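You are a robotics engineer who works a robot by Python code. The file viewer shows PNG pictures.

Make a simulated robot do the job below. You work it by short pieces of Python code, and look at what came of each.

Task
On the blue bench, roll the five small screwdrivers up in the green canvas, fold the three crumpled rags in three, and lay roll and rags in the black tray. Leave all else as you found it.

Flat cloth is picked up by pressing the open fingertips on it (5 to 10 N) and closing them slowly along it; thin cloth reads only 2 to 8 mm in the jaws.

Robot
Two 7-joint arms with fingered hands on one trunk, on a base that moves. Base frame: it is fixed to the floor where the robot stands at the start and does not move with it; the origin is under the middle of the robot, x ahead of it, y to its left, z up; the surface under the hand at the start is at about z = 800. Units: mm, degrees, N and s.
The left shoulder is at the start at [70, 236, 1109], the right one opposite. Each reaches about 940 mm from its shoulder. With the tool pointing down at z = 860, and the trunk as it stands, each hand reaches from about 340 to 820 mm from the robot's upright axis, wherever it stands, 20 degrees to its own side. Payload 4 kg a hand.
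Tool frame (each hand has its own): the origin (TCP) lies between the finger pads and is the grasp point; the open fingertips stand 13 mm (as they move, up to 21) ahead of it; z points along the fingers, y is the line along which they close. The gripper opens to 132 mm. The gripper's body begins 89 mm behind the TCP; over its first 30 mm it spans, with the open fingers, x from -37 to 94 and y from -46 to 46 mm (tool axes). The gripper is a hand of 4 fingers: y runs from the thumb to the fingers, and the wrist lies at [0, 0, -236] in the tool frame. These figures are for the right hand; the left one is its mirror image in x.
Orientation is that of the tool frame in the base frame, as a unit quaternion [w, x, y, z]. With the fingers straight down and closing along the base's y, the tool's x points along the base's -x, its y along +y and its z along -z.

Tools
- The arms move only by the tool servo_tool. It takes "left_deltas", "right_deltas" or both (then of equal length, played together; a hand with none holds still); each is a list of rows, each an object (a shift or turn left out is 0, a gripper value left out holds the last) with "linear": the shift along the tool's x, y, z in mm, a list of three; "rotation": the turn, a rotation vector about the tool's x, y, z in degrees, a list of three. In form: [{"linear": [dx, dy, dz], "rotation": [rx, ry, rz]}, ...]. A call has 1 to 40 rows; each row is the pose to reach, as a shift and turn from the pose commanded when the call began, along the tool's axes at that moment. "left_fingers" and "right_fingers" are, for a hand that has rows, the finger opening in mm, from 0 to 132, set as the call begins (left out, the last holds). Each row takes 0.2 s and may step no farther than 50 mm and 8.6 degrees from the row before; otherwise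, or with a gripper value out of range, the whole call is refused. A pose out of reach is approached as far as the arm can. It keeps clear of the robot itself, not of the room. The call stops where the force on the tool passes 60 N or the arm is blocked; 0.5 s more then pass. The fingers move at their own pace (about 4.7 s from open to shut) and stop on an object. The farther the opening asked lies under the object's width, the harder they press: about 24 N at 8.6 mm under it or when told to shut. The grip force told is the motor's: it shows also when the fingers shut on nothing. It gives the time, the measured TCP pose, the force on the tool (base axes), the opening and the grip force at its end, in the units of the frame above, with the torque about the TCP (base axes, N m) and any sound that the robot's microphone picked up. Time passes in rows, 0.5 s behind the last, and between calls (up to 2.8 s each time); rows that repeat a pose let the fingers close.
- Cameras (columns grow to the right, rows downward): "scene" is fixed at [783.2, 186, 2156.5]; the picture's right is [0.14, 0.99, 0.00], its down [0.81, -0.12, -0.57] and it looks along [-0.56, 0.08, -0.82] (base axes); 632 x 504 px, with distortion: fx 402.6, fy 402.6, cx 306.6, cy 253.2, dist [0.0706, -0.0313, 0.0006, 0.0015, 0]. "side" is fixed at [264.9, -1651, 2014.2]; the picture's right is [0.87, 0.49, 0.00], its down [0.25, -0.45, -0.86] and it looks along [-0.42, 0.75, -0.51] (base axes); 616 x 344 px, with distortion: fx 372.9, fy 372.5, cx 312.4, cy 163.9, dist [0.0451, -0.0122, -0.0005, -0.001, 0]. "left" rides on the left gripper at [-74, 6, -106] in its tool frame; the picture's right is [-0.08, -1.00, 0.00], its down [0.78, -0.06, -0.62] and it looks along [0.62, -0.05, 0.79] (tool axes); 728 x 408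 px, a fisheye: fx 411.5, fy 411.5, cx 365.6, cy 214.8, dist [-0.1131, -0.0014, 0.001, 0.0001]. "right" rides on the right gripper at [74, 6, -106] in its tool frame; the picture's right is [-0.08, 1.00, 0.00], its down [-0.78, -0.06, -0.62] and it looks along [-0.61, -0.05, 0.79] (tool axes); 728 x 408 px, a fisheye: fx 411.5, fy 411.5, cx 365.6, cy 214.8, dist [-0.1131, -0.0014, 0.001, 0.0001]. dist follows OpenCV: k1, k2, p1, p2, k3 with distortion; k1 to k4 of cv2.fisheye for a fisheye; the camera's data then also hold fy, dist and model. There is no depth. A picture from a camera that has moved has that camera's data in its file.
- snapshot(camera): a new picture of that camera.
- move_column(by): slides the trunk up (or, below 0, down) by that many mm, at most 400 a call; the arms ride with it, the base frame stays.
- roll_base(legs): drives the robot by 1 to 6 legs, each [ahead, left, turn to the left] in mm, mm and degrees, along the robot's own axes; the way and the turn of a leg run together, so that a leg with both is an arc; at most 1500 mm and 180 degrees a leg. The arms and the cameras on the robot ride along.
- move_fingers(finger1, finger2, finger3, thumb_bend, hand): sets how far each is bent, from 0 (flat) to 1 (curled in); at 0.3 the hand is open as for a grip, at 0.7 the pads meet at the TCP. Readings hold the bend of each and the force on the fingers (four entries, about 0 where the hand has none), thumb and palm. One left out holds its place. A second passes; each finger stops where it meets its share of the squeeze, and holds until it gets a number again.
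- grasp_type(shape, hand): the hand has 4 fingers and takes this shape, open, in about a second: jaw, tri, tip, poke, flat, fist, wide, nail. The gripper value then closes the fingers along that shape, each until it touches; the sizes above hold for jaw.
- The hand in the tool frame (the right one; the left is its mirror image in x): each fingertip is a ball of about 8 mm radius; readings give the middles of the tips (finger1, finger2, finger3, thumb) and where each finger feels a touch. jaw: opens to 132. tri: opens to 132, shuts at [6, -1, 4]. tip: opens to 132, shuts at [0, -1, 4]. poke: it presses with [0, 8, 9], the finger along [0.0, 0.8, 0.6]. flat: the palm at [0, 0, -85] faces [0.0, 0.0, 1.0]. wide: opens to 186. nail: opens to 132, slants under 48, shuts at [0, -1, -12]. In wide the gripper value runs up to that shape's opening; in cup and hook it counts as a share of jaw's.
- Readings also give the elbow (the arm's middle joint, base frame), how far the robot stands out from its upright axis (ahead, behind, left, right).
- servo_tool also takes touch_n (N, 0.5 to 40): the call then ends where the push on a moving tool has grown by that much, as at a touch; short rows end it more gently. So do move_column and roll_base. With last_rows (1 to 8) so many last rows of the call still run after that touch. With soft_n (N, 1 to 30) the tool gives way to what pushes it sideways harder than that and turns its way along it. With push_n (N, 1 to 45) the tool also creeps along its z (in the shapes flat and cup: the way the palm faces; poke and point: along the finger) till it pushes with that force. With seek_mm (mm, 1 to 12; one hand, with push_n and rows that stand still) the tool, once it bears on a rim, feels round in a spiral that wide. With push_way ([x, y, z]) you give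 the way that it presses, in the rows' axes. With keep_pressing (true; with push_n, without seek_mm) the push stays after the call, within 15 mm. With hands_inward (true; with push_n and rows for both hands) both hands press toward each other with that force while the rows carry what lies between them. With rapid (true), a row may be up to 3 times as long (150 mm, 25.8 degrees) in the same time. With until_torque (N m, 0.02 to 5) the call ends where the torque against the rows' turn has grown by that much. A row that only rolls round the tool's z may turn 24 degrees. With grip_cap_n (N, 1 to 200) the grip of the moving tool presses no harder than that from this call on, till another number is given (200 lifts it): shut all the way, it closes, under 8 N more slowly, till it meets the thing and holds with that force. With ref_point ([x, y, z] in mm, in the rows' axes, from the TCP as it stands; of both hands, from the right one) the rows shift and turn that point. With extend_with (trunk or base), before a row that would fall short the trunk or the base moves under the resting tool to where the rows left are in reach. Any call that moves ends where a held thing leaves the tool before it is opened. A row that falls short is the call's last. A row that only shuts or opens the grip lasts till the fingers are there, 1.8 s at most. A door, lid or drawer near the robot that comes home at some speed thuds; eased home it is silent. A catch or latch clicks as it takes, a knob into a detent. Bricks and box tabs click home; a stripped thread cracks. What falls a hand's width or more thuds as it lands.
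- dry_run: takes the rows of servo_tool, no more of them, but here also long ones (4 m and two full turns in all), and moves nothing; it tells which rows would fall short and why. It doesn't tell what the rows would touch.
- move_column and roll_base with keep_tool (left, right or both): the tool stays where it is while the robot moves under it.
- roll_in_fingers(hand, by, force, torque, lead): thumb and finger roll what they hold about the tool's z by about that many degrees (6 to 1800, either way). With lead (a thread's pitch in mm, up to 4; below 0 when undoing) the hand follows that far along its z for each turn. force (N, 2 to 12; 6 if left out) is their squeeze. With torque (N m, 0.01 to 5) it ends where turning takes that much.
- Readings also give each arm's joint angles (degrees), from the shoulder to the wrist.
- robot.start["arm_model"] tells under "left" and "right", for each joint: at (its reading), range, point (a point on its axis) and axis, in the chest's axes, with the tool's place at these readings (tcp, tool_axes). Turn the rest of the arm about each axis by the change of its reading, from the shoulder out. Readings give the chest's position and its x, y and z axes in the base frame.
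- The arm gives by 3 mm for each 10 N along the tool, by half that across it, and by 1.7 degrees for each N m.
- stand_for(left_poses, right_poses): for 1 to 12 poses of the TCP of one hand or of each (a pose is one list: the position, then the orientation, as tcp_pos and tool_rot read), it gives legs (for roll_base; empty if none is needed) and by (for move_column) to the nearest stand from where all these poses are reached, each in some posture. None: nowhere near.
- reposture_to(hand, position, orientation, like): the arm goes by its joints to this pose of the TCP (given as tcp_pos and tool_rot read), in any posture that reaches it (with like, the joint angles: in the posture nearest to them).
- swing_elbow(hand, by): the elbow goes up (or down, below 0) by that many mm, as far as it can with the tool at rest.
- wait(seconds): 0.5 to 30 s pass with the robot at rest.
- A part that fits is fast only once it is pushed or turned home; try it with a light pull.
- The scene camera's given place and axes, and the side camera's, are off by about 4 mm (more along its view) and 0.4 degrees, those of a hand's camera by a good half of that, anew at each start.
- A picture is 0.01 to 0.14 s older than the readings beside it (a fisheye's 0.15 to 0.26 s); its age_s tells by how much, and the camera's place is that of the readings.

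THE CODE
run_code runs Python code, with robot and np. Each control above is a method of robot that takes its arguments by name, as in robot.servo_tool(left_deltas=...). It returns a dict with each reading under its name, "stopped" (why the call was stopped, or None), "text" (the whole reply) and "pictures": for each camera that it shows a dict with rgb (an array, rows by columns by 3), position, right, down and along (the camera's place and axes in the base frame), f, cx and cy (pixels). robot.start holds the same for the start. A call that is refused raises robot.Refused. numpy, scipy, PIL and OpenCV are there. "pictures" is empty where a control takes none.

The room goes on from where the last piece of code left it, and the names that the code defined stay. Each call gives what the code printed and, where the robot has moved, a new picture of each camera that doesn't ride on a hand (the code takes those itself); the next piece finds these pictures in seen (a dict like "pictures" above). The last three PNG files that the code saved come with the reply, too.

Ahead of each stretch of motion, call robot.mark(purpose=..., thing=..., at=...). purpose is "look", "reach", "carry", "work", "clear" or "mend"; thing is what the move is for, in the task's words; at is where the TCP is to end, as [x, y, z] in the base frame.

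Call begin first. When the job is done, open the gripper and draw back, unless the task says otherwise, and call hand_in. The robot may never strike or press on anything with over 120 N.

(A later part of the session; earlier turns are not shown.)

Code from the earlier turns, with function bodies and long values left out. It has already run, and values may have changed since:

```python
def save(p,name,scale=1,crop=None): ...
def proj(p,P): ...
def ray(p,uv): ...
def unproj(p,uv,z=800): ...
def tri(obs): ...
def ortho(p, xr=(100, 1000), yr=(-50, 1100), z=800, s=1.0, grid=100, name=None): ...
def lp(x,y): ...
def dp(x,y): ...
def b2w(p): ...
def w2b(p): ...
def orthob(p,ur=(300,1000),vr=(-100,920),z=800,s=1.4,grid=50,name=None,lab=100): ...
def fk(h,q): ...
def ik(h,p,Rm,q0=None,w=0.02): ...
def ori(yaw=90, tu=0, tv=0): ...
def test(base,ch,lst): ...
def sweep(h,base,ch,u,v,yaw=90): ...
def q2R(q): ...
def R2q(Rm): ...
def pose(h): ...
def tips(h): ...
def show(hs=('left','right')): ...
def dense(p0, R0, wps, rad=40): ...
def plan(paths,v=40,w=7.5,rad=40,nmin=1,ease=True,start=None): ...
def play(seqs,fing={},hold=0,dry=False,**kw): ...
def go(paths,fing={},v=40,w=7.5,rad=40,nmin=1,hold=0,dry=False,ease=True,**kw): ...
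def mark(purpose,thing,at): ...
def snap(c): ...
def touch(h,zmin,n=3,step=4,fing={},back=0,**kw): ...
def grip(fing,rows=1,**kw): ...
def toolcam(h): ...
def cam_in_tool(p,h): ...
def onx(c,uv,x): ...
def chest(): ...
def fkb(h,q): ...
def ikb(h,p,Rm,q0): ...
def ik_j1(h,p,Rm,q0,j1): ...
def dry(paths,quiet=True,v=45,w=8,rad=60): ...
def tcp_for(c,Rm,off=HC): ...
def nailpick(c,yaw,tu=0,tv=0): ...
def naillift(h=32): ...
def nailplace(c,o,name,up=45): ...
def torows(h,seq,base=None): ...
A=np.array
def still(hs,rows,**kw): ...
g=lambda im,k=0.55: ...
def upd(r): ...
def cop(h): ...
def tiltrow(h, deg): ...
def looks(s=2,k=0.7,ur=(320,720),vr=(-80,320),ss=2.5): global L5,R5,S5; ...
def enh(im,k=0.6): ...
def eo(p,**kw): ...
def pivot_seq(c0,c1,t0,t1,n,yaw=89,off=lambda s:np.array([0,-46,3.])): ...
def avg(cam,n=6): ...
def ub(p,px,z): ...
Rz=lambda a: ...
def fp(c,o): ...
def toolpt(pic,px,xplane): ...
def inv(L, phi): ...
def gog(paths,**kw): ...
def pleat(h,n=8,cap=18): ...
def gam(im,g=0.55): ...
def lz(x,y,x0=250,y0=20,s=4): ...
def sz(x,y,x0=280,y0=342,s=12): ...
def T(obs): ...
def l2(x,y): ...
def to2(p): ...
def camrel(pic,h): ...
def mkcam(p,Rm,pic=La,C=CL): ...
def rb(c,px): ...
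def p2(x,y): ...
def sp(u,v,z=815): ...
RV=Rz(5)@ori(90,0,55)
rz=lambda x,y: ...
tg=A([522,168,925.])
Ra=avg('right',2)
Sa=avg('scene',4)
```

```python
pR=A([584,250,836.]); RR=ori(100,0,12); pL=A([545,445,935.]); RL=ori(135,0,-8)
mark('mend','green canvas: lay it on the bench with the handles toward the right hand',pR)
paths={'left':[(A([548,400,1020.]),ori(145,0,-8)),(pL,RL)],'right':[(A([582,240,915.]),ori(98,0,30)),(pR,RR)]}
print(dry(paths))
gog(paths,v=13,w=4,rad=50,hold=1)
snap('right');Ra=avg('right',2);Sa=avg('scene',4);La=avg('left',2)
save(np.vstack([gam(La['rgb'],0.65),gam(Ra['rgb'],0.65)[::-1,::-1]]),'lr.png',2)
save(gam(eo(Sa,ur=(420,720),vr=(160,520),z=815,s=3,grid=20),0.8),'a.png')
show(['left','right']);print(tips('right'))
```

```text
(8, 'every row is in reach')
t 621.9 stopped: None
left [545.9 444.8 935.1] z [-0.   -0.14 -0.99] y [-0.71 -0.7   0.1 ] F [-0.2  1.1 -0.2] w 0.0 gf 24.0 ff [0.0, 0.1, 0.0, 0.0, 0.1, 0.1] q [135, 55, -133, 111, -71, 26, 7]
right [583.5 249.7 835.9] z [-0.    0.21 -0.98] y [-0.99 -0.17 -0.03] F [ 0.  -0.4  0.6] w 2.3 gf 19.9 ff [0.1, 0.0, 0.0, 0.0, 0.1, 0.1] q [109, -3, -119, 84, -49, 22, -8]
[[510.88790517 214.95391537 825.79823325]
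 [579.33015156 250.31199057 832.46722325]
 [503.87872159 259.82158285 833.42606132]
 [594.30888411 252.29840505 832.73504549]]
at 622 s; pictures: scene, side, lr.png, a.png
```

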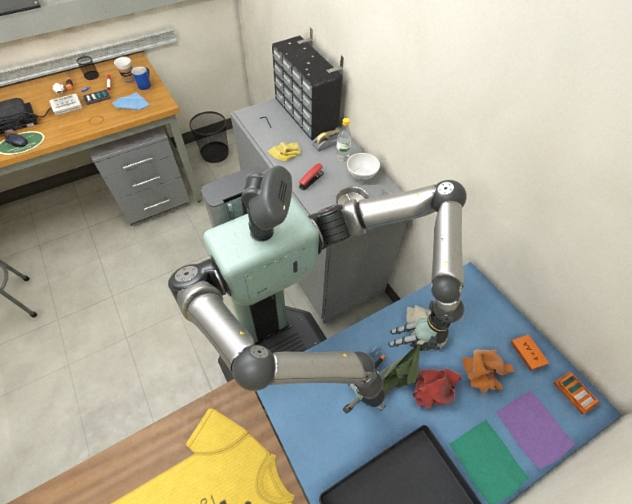

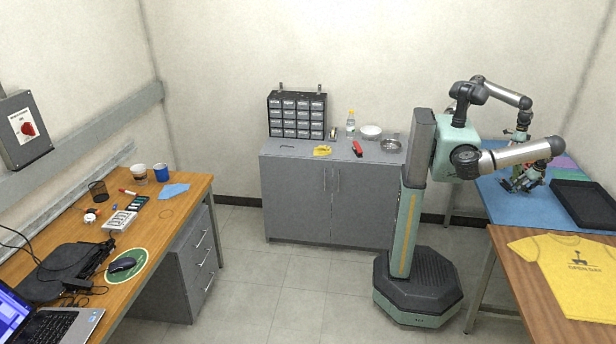

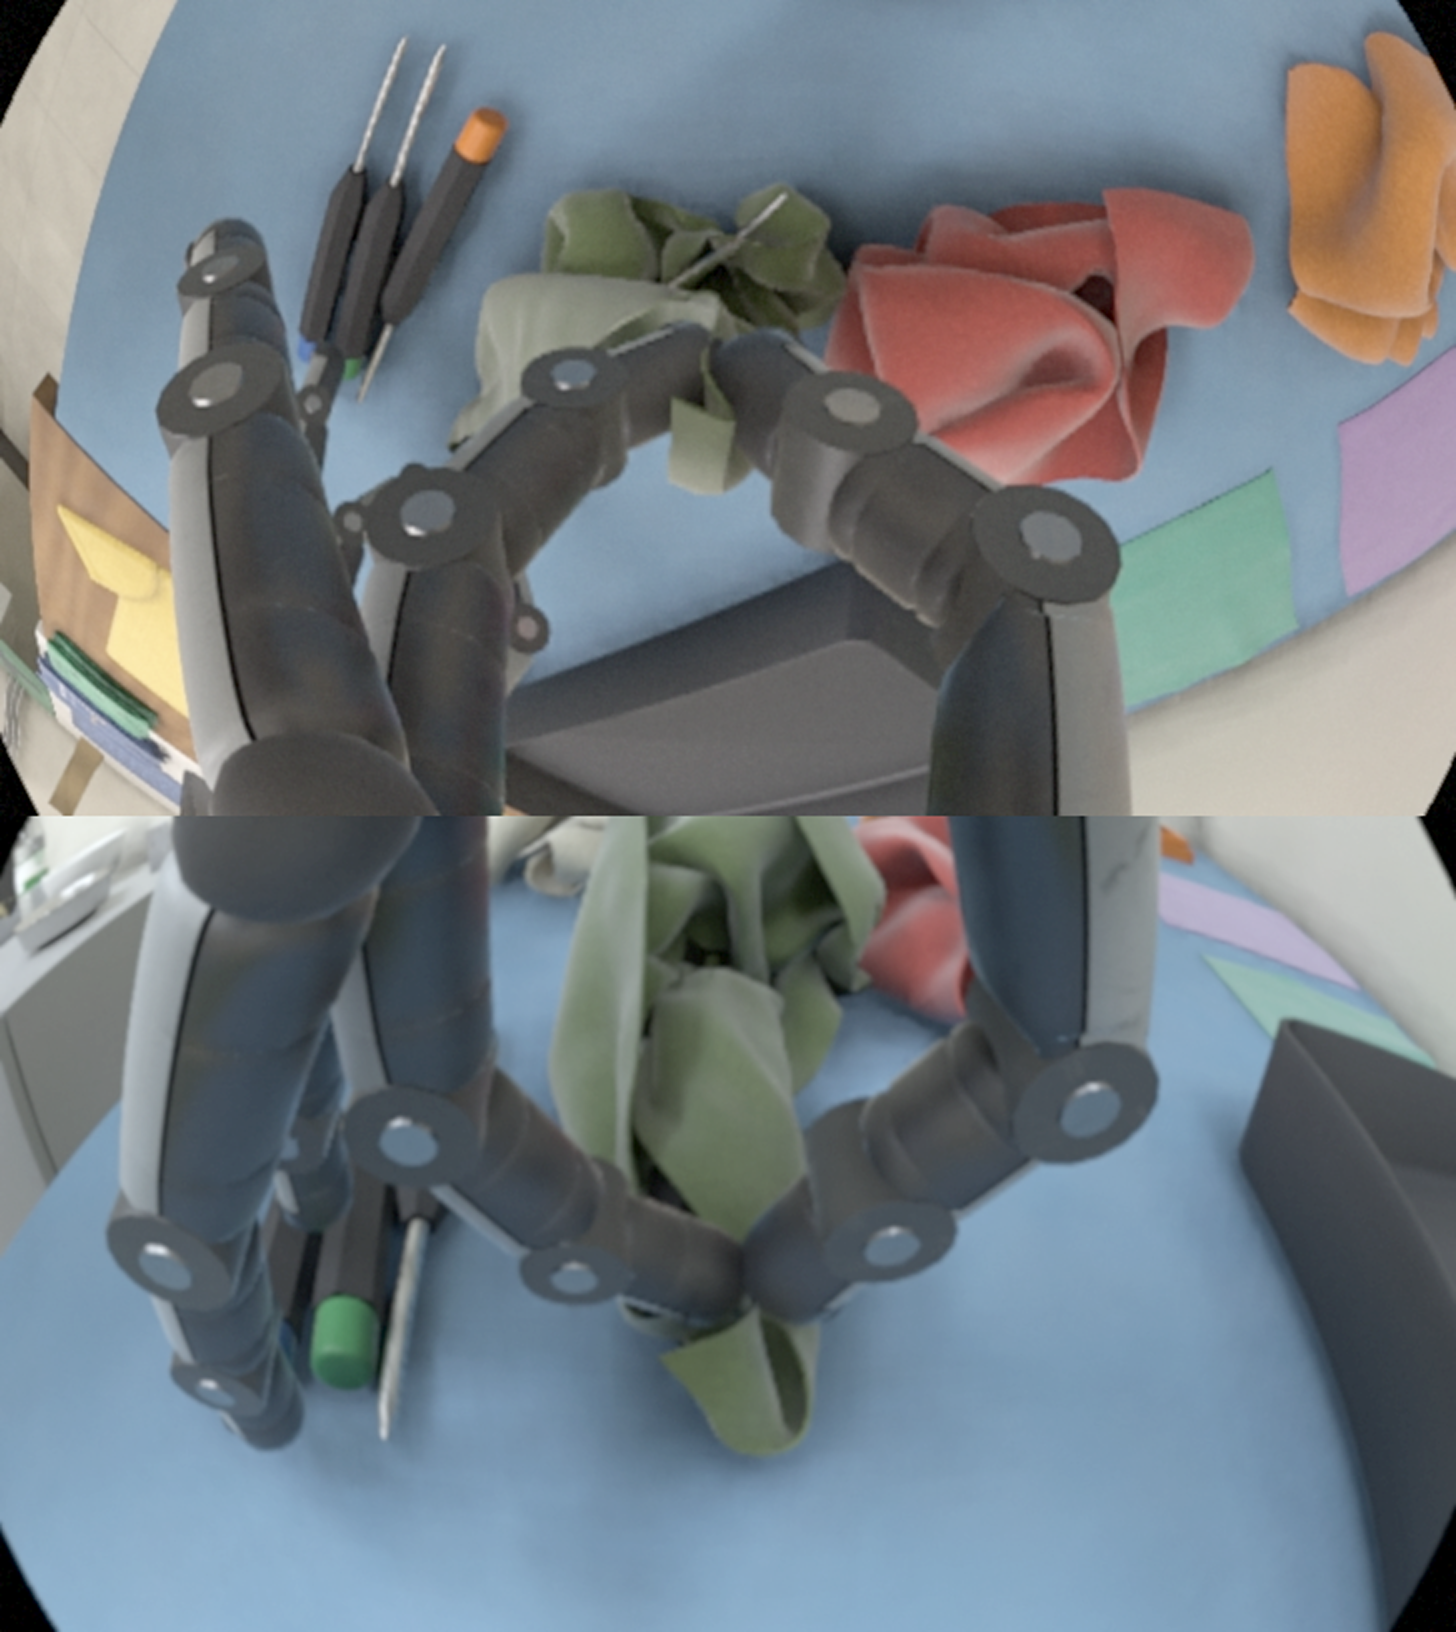

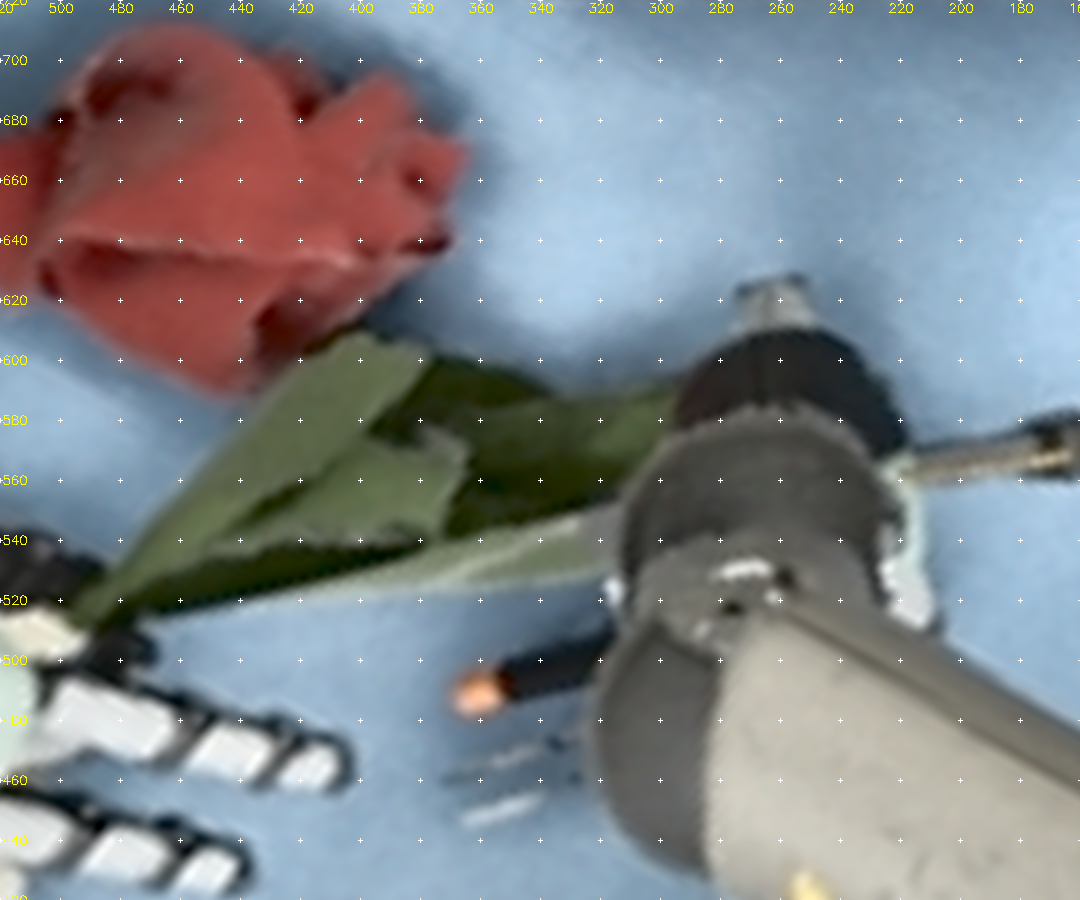

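```python
pR=A([588,250,885.]); RR=ori(100,0,5)
mark('mend','green canvas: let its edge fall open',pR)
grip({'right':40},rows=1)
gog({'right':[(pR,RR)]},v=14,w=4,hold=1)
snap('right');Ra=avg('right',3);La=avg('left',2)
save(gam(Ra['rgb'],0.6)[::-1,::-1],'r.png',2)
save(gam(La['rgb'],0.6),'l.png',2)
show(['left','right'])
```

```text
t 624.7 stopped: None
left [545.8 444.9 935.2] z [-0.   -0.14 -0.99] y [-0.71 -0.7   0.1 ] F [-0.3  1.3 -0.1] w 0.0 gf 24.3 ff [0.0, 0.0, 0.1, 0.0, 0.0, 0.1] q [135, 55, -133, 111, -71, 26, 7]
right [588.6 249.8 885.5] z [-0.    0.09 -1.  ] y [-0.99 -0.17 -0.01] F [ 0.2 -0.2  0. ] w 41.0 gf 0.1 ff [0.0, 0.0, 0.1, 0.1, 0.1, 0.0] q [116, -9, -119, 78, -57, 32, -9]
at 625 s; pictures: scene, side, r.png, l.png
```

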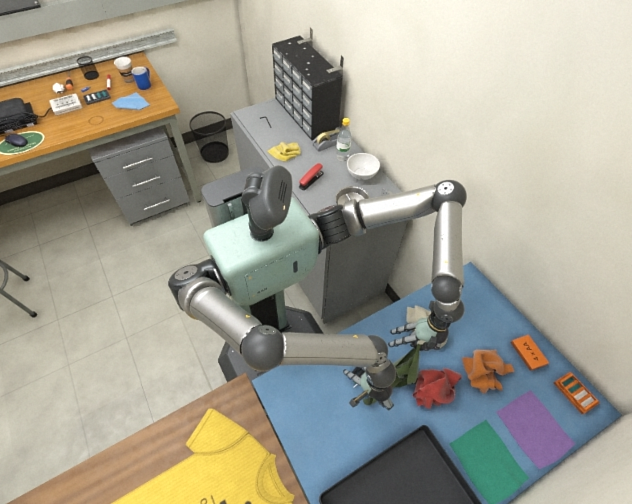

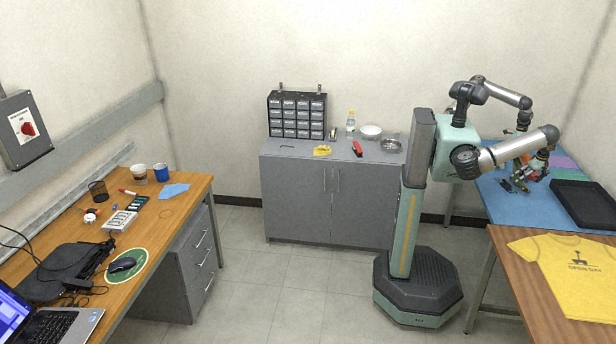

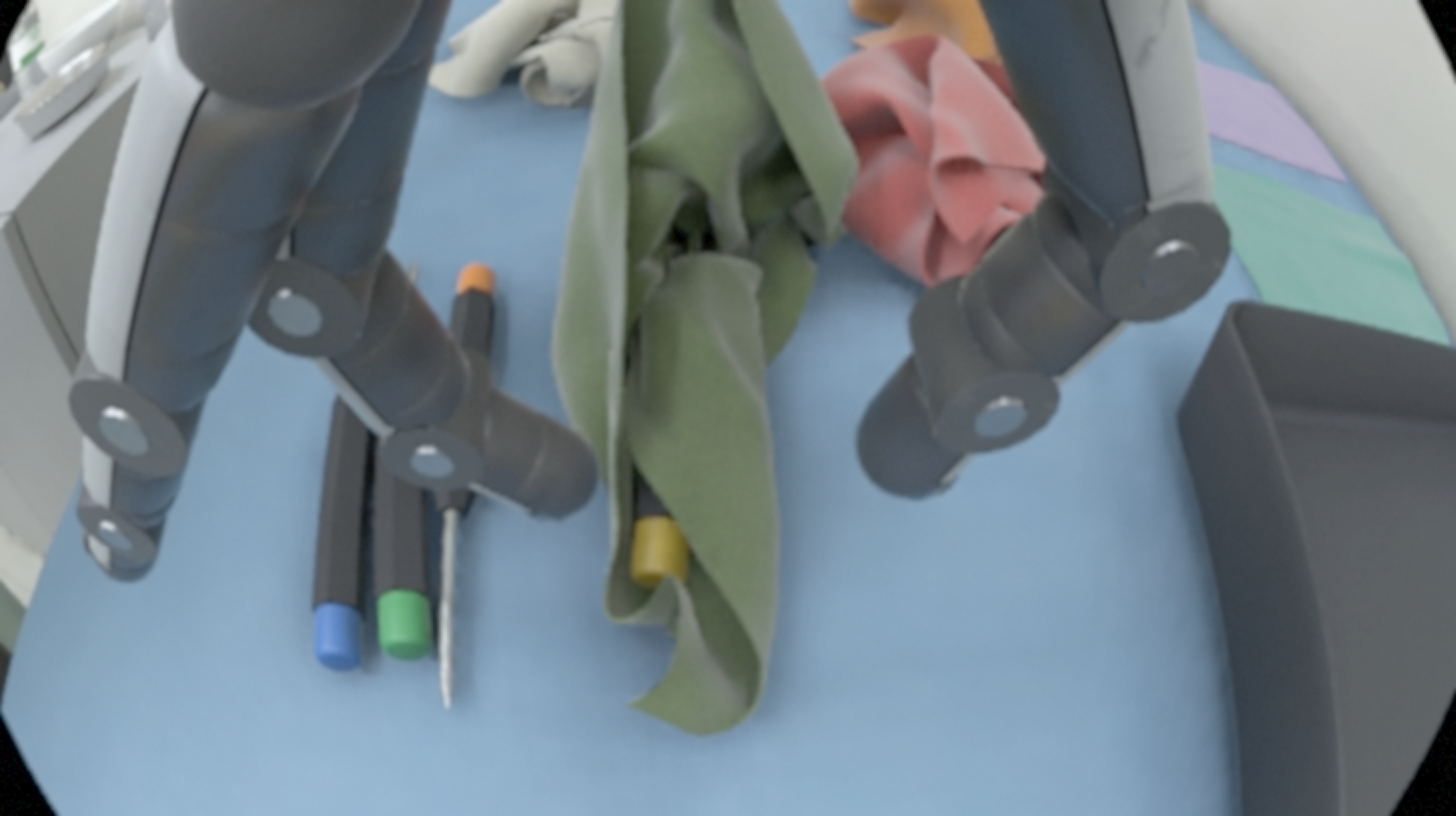

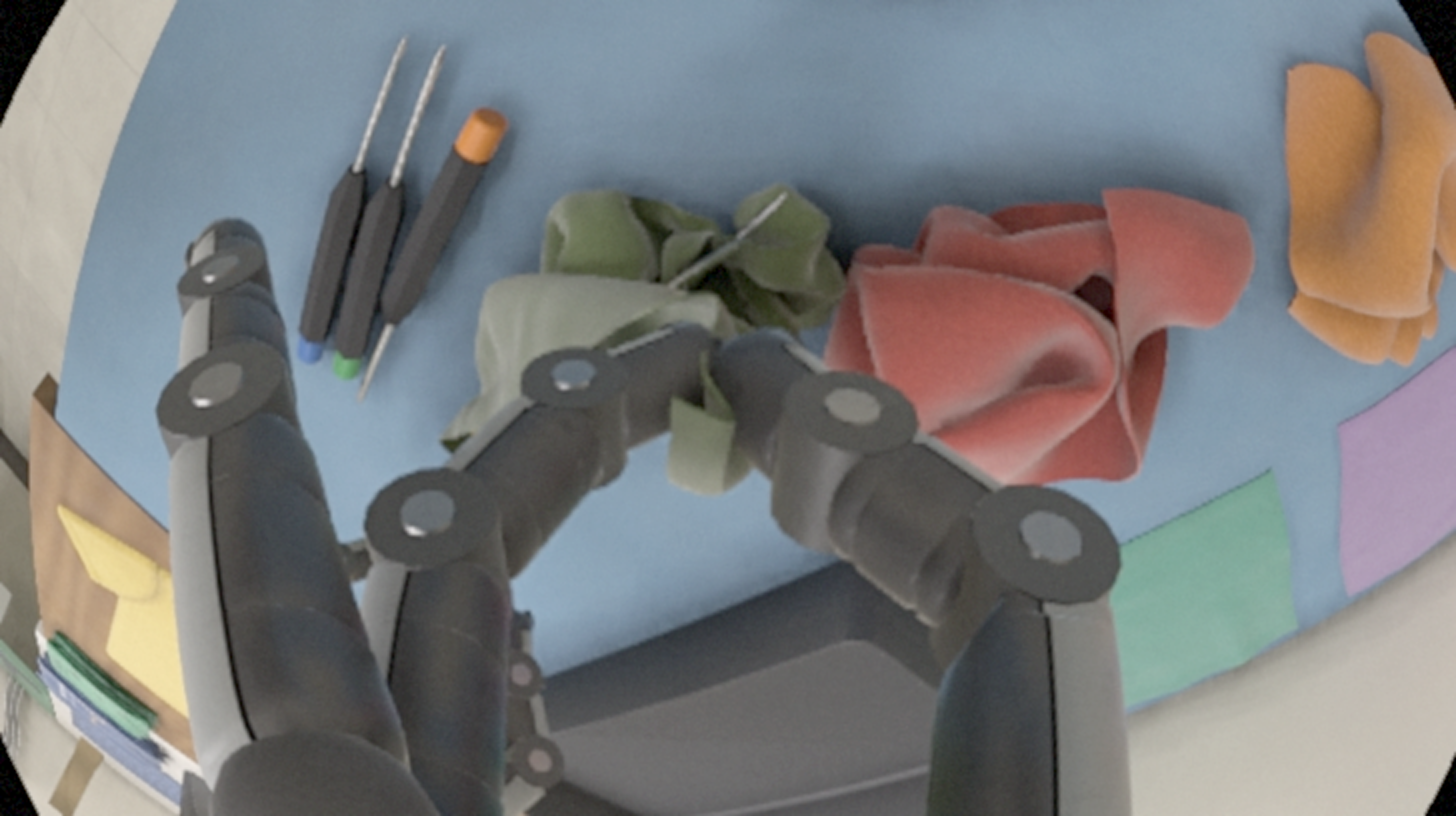

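```python
Ra=avg('right',6)
save(gam(Ra['rgb'],0.55)[::-1,::-1][190:385,270:420],'r.png',7)
for nm,px in [('yel end',(660,572)),('yel junc',(657,518)),('green end',(405,645)),('green junc',(404,593)),('sheet bottom',(610,612)),('ridge',(678,582)),('ridge2',(678,655)),('C',(635,705)),('loop',(705,733)),('far wall',(775,620)),('cover edge',(715,580)),('cover edge2',(755,670)),('nose',(700,260))]:
    print(nm,[np.round(ub(Ra,l2(*px),z)).tolist() for z in (803,811,822,835)])
print(w2b(A(Ra['position'])))
```

```text
yel end [[571.0, 270.0, 803.0], [572.0, 266.0, 811.0], [573.0, 260.0, 822.0], [575.0, 252.0, 835.0]]
yel junc [[568.0, 287.0, 803.0], [569.0, 282.0, 811.0], [571.0, 274.0, 822.0], [573.0, 266.0, 835.0]]
green end [[509.0, 238.0, 803.0], [512.0, 235.0, 811.0], [518.0, 231.0, 822.0], [524.0, 226.0, 835.0]]
green junc [[504.0, 253.0, 803.0], [508.0, 249.0, 811.0], [514.0, 244.0, 822.0], [520.0, 238.0, 835.0]]
sheet bottom [[560.0, 257.0, 803.0], [562.0, 253.0, 811.0], [564.0, 248.0, 822.0], [566.0, 241.0, 835.0]]
ridge [[576.0, 268.0, 803.0], [577.0, 263.0, 811.0], [578.0, 257.0, 822.0], [579.0, 250.0, 835.0]]
ridge2 [[578.0, 247.0, 803.0], [579.0, 244.0, 811.0], [580.0, 239.0, 822.0], [581.0, 233.0, 835.0]]
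C [[570.0, 233.0, 803.0], [571.0, 230.0, 811.0], [572.0, 226.0, 822.0], [574.0, 221.0, 835.0]]
loop [[587.0, 227.0, 803.0], [587.0, 225.0, 811.0], [588.0, 221.0, 822.0], [588.0, 217.0, 835.0]]
far wall [[601.0, 259.0, 803.0], [600.0, 255.0, 811.0], [600.0, 250.0, 822.0], [600.0, 243.0, 835.0]]
cover edge [[585.0, 269.0, 803.0], [585.0, 265.0, 811.0], [586.0, 259.0, 822.0], [587.0, 251.0, 835.0]]
cover edge2 [[597.0, 245.0, 803.0], [597.0, 242.0, 811.0], [597.0, 237.0, 822.0], [596.0, 231.0, 835.0]]
nose [[567.0, 396.0, 803.0], [568.0, 386.0, 811.0], [570.0, 372.0, 822.0], [572.0, 356.0, 835.0]]
[594.9838105  167.90221929 983.7       ]
at 625 s; pictures: r.png
```

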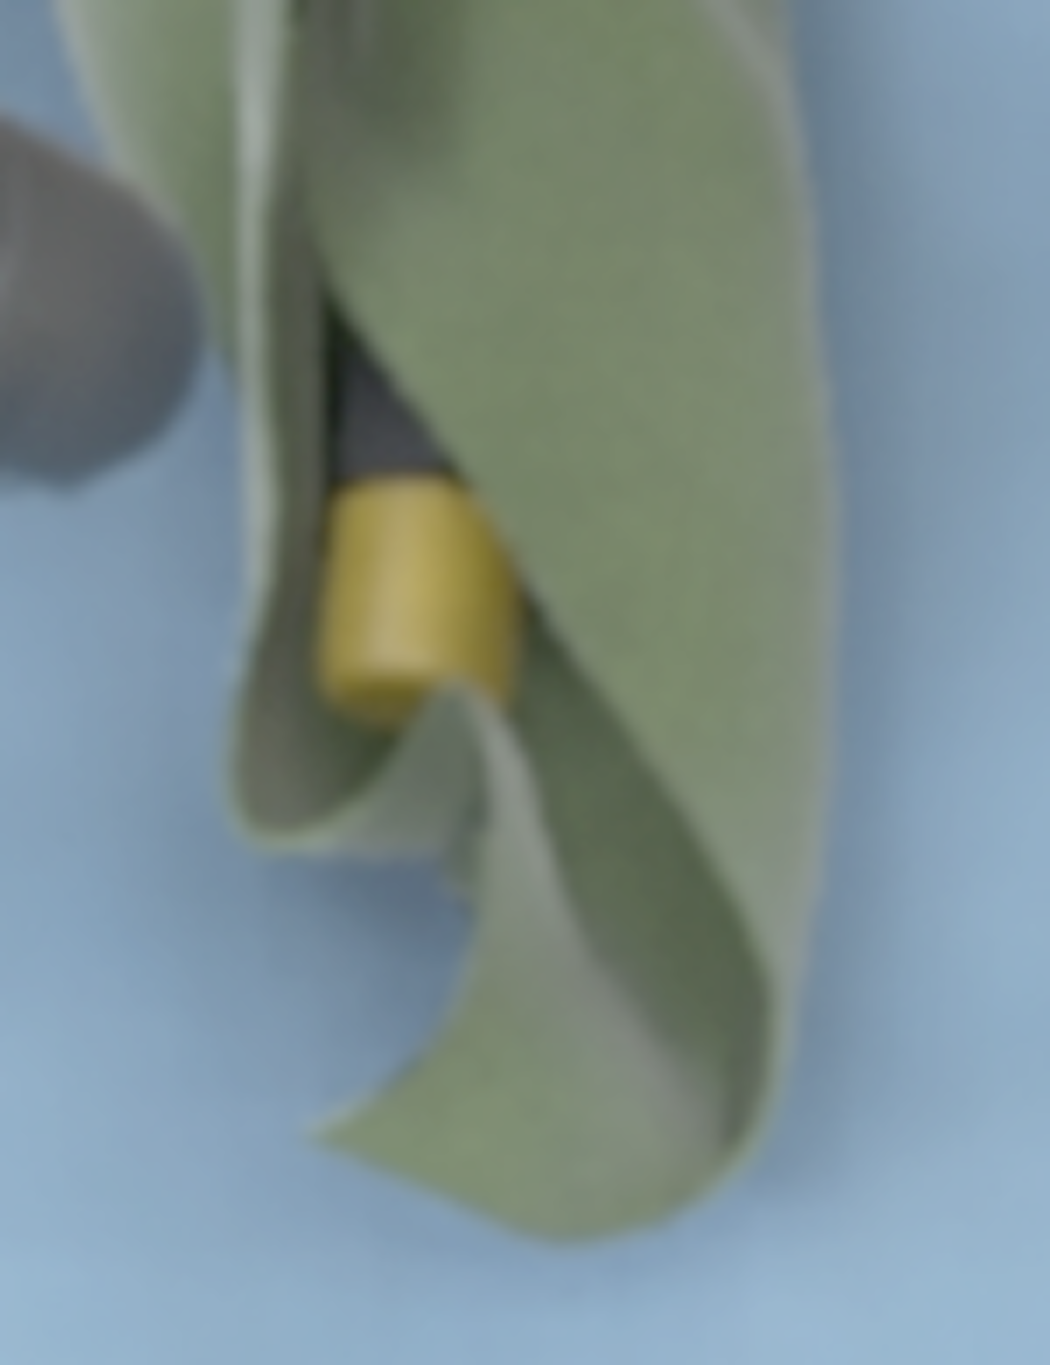

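```python
tg=A([586,234,820.]); RR=ori(100,0,3)
mark('mend','green canvas: pinch the corner beyond the handles',tg)
gog({'right':[(A([586,234,850.]),RR),(tg,RR)]},fing={'right':38},v=14,w=4,rad=12)
grip({'right':0},rows=2,grip_cap_n=24)
snap('right');Ra=avg('right',2)
save(gam(Ra['rgb'],0.6)[::-1,::-1],'r.png',2)
show(['left','right'])
```

```text
t 629.6 stopped: None
left [545.8 444.8 935.3] z [-0.   -0.14 -0.99] y [-0.71 -0.7   0.1 ] F [ 0.1  0.6 -0.2] w 0.0 gf 24.1 ff [0.0, 0.0, 0.0, 0.0, 0.0, 0.0] q [135, 55, -133, 111, -71, 26, 7]
right [586.  234.3 820.7] z [ 0.    0.05 -1.  ] y [-0.98 -0.18 -0.01] F [ 0.1 -0.   2.5] w 0.0 gf 24.1 ff [0.0, 0.0, 1.8, 0.1, 0.0, 0.0] q [110, -10, -124, 78, -54, 27, -9]
at 630 s; pictures: scene, side, r.png
```

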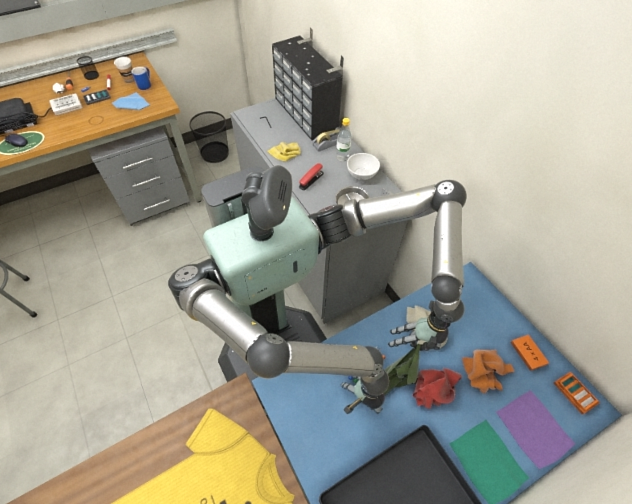

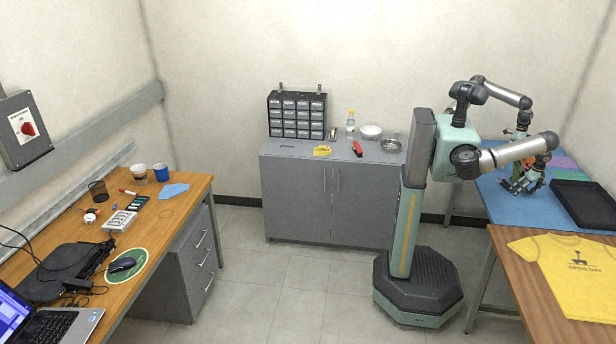

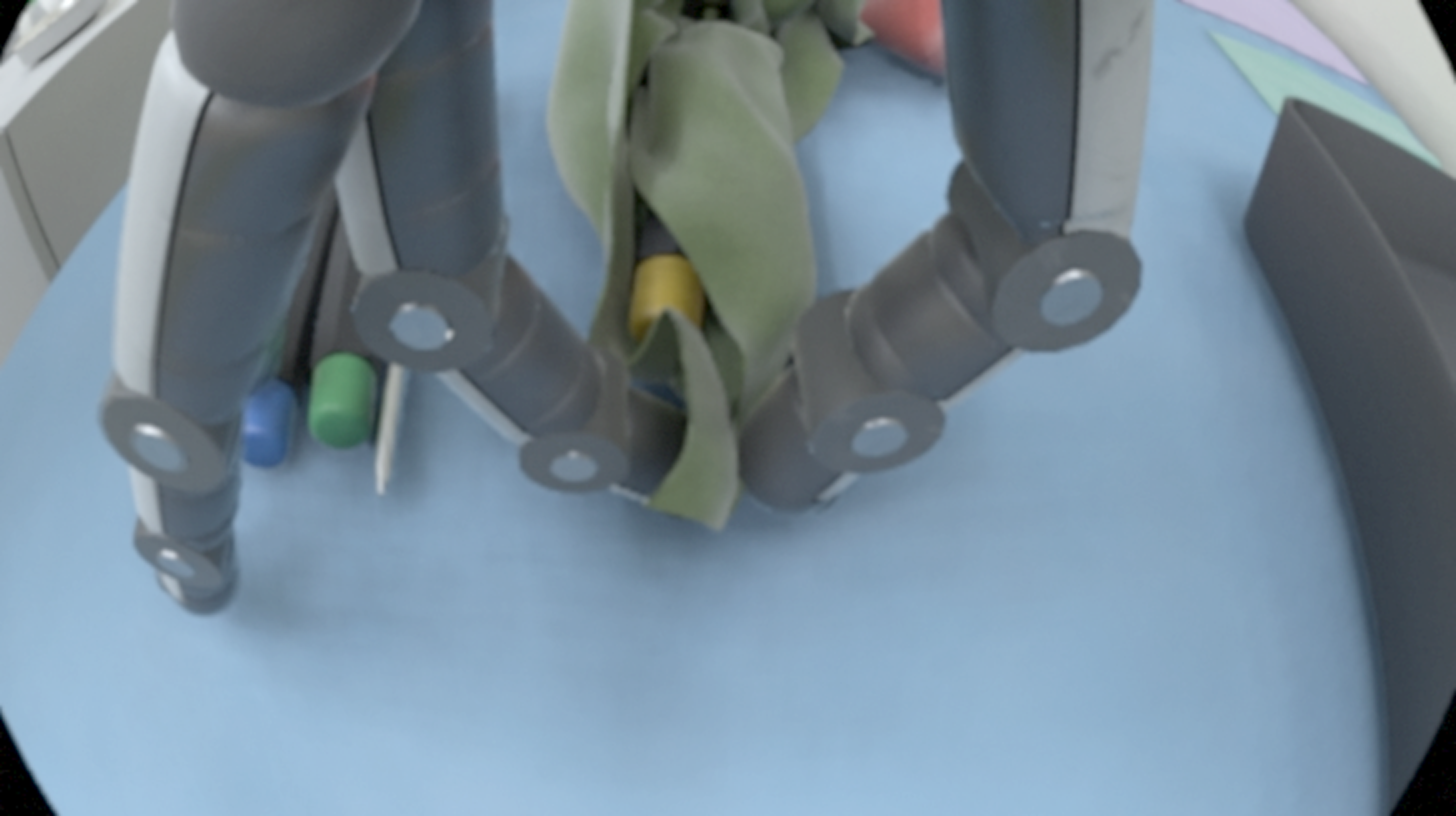

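```python
pR=A([678,268,842.]); RR=ori(118,0,0); pL=A([530,445,885.])
mark('mend','green canvas: draw the cloth off the two handles',pR)
paths={'left':[(pL,RL)],'right':[(A([600,232,838.]),ori(101,0,2)),(A([650,240,850.]),ori(110,0,0)),(pR,RR)]}
print(dry(paths))
gog(paths,v=9,w=4,rad=30,hold=1)
snap('right');Ra=avg('right',2);Sa=avg('scene',4);La=avg('left',2)
save(np.vstack([gam(La['rgb'],0.65),gam(Ra['rgb'],0.65)[::-1,::-1]]),'lr.png',2)
save(gam(eo(Sa,ur=(420,720),vr=(160,520),z=815,s=3,grid=20),0.8),'a.png')
show(['left','right'])
```

```text
(3, 'right hand would fall short: row 3 (row 3: joint 2 at its end (1 is at the shoulder); short by 28.0 mm and 6.0 degrees; no clear posture reaches the last pose from here; it does with the base 100.0 mm ahead and 0.0 to the left; it does with the tool turned by [11.0, -10.0, 0.0] degrees about the base axes; with extend_with the robot looks for a place from which the rows are in reach)')
NOT MOVED: right hand would fall short: row 3 (row 3: joint 2 at its end (1 is at the shoulder); short by 28.0 mm and 6.0 degrees; no clear posture reaches the last pose from here; it does with the base 100.0 mm ahead and 0.0 to the left; it does with the tool turned by [11.0, -10.0, 0.0] degrees about the base axes; with extend_with the robot looks for a place from which the rows are in reach)
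Traceback (most recent call last):
  File "code228", line 5, in <module>
    gog(paths,v=9,w=4,rad=30,hold=1)
    ~~~^^^^^^^^^^^^^^^^^^^^^^^^^^^^^
  File "code158", line 7, in gog
    print('NOT MOVED:',t); raise RuntimeError('dry run failed')
                           ^^^^^^^^^^^^^^^^^^^^^^^^^^^^^^^^^^^^
RuntimeError: dry run failed
at 630 s; pictures: scene, side
```

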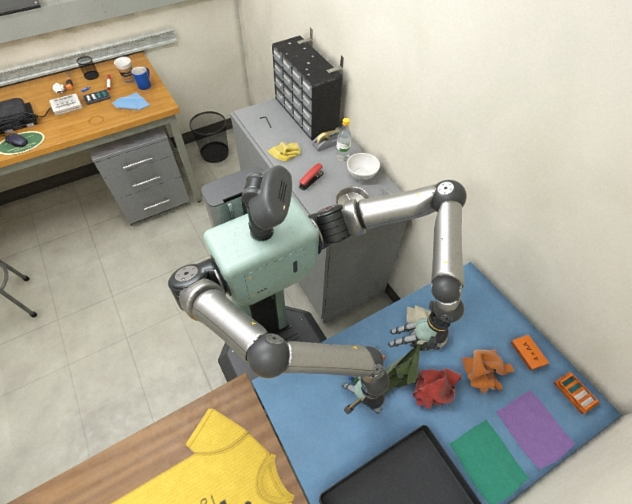

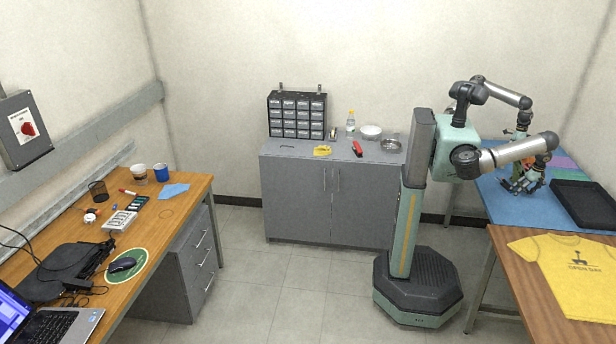

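```python
pR=A([676,266,846.]); RR=ori(115,8,24)
paths={'left':[(pL,RL)],'right':[(A([600,232,840.]),ori(101,1,6)),(A([650,240,852.]),ori(110,5,17)),(pR,RR)]}
gog(paths,v=9,w=4,rad=30,hold=1)
snap('right');Ra=avg('right',2);Sa=avg('scene',4);La=avg('left',2)
save(np.vstack([gam(La['rgb'],0.65),gam(Ra['rgb'],0.65)[::-1,::-1]]),'lr.png',2)
save(gam(eo(Sa,ur=(420,720),vr=(160,520),z=815,s=3,grid=20),0.8),'a.png')
show(['left','right'])
```

```text
t 633.7 stopped: None
left [530.2 445.  884.7] z [-0.   -0.14 -0.99] y [-0.71 -0.7   0.1 ] F [ 0.3  1.  -0.1] w 0.0 gf 23.7 ff [0.0, 0.1, 0.1, 0.0, 0.0, 0.1] q [128, 59, -131, 114, -69, 19, 7]
right [676.  265.7 845.6] z [ 0.14  0.4  -0.91] y [-0.9  -0.34 -0.28] F [-0.4 -0.5  0.7] w 0.0 gf 24.2 ff [0.0, 0.1, 0.0, 0.0, 0.0, 0.0] q [107, 0, -123, 75, -35, 19, -27]
at 634 s; pictures: scene, side, lr.png, a.png
```

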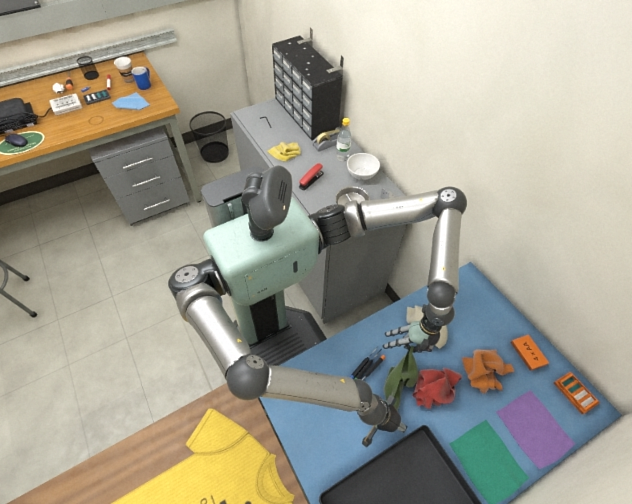

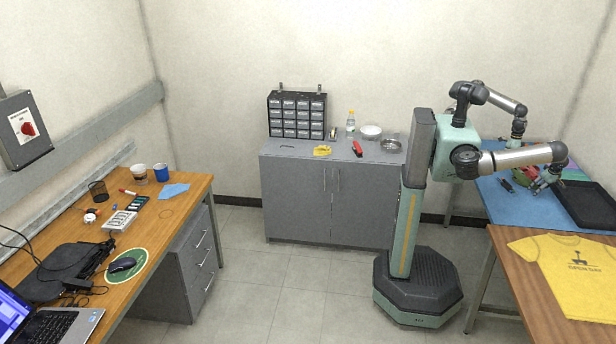

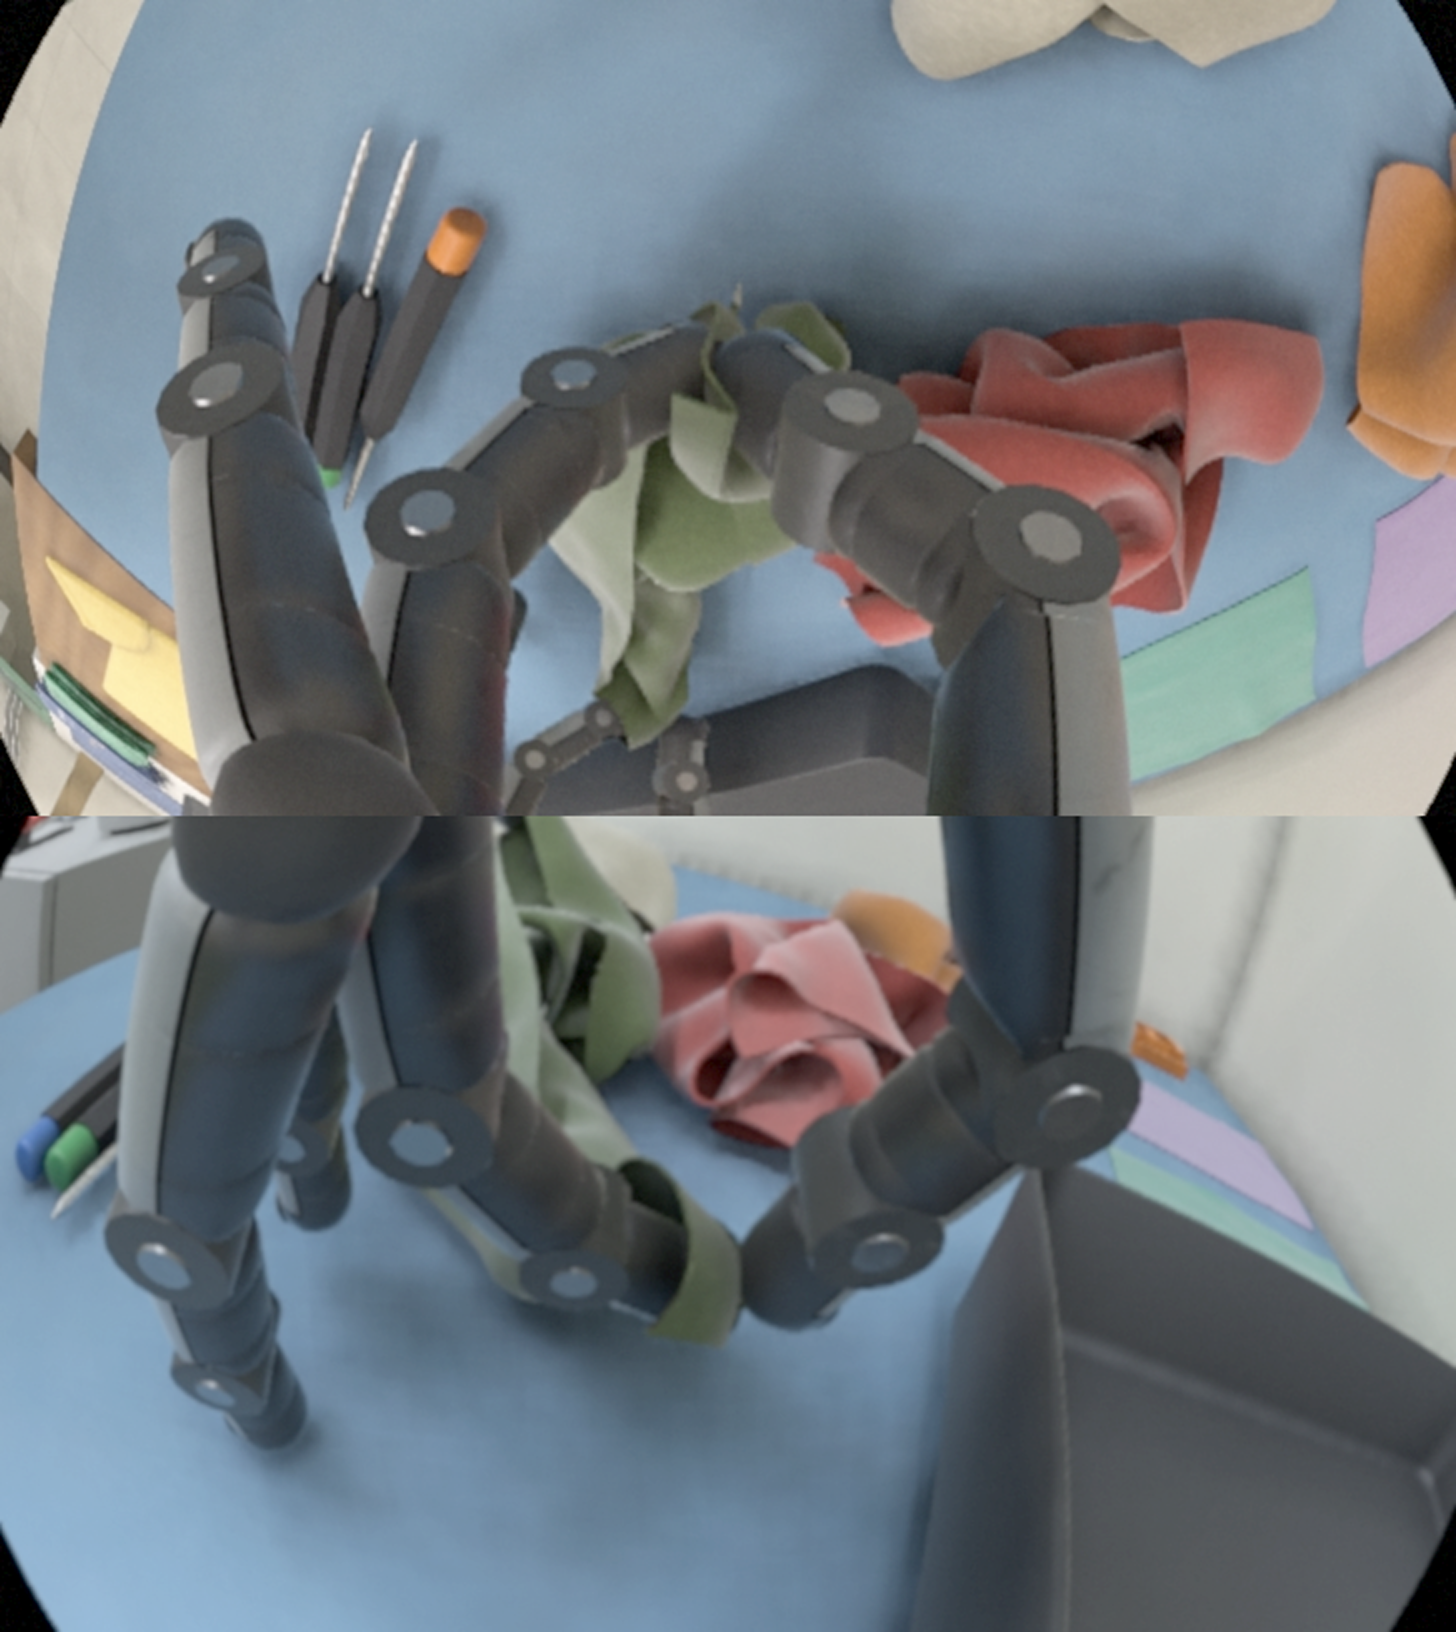

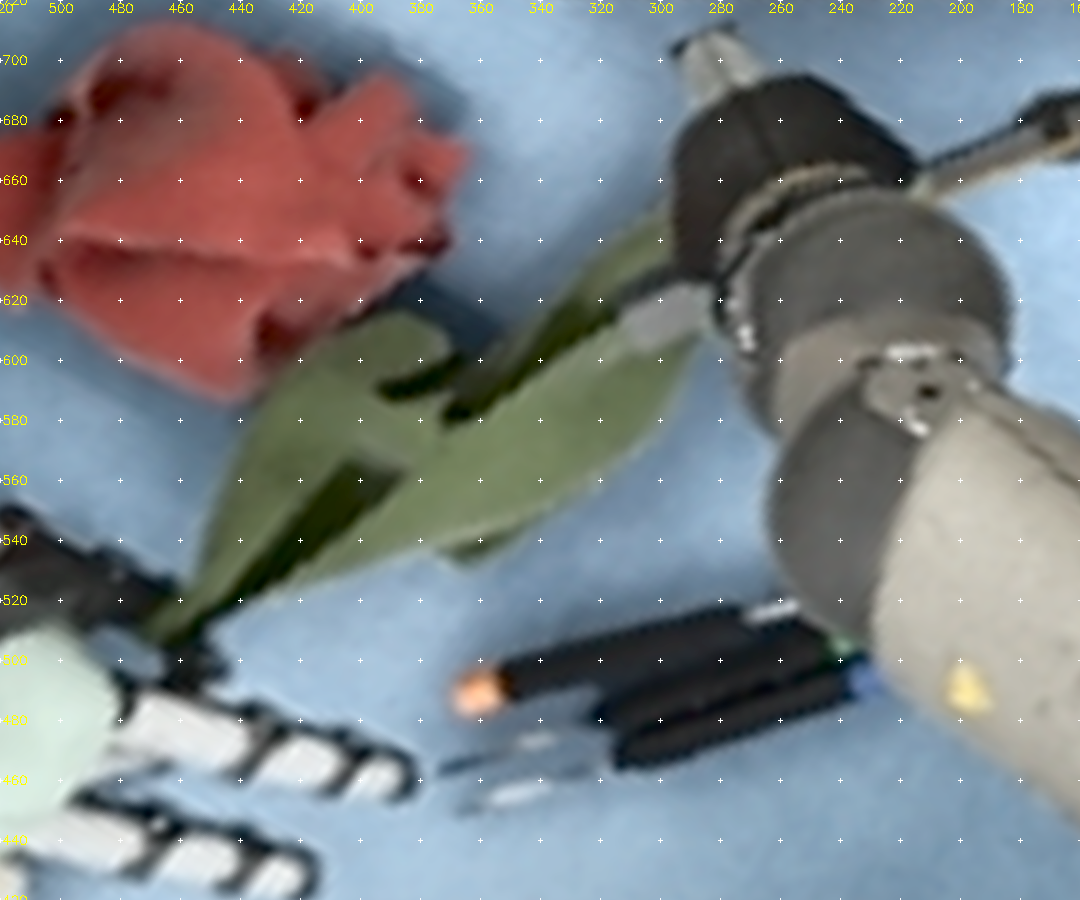

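```python
pR=A([645,62,840.]); RR=ori(100,0,8); pL=A([585,300,925.]); RL=ori(115,0,-5)
mark('mend','green canvas: move it to the free part of the bench',pL)
paths={'left':[(A([555,400,915.]),ori(128,0,-7)),(pL,RL)],'right':[(A([665,190,850.]),ori(108,5,18)),(pR,RR)]}
gog(paths,v=18,w=4,rad=40,hold=1)
snap('right');Ra=avg('right',2);Sa=avg('scene',4);La=avg('left',3)
save(np.vstack([gam(La['rgb'],0.6),gam(Ra['rgb'],0.65)[::-1,::-1]]),'lr.png',2)
save(gam(eo(Sa,ur=(440,740),vr=(20,400),z=815,s=3,grid=20),0.8),'a.png')
show(['left','right'])
```

```text
t 636.9 stopped: None
left [584.8 298.8 924.9] z [ 0.01 -0.09 -1.  ] y [-0.91 -0.42  0.03] F [-0.2  0.4  0.1] w 0.0 gf 23.9 ff [0.1, 0.0, 0.0, 0.1, 0.0, 0.1] q [123, 34, -122, 106, -66, 24, 5]
right [644.8  61.8 838.6] z [ 0.    0.14 -0.99] y [-0.98 -0.17 -0.03] F [ 0.3 -0.   0.1] w 0.0 gf 24.2 ff [0.1, 0.0, 0.1, 0.1, 0.0, 0.1] q [113, 16, -128, 88, -50, 25, -25]
at 638 s; pictures: scene, side, lr.png, a.png
```

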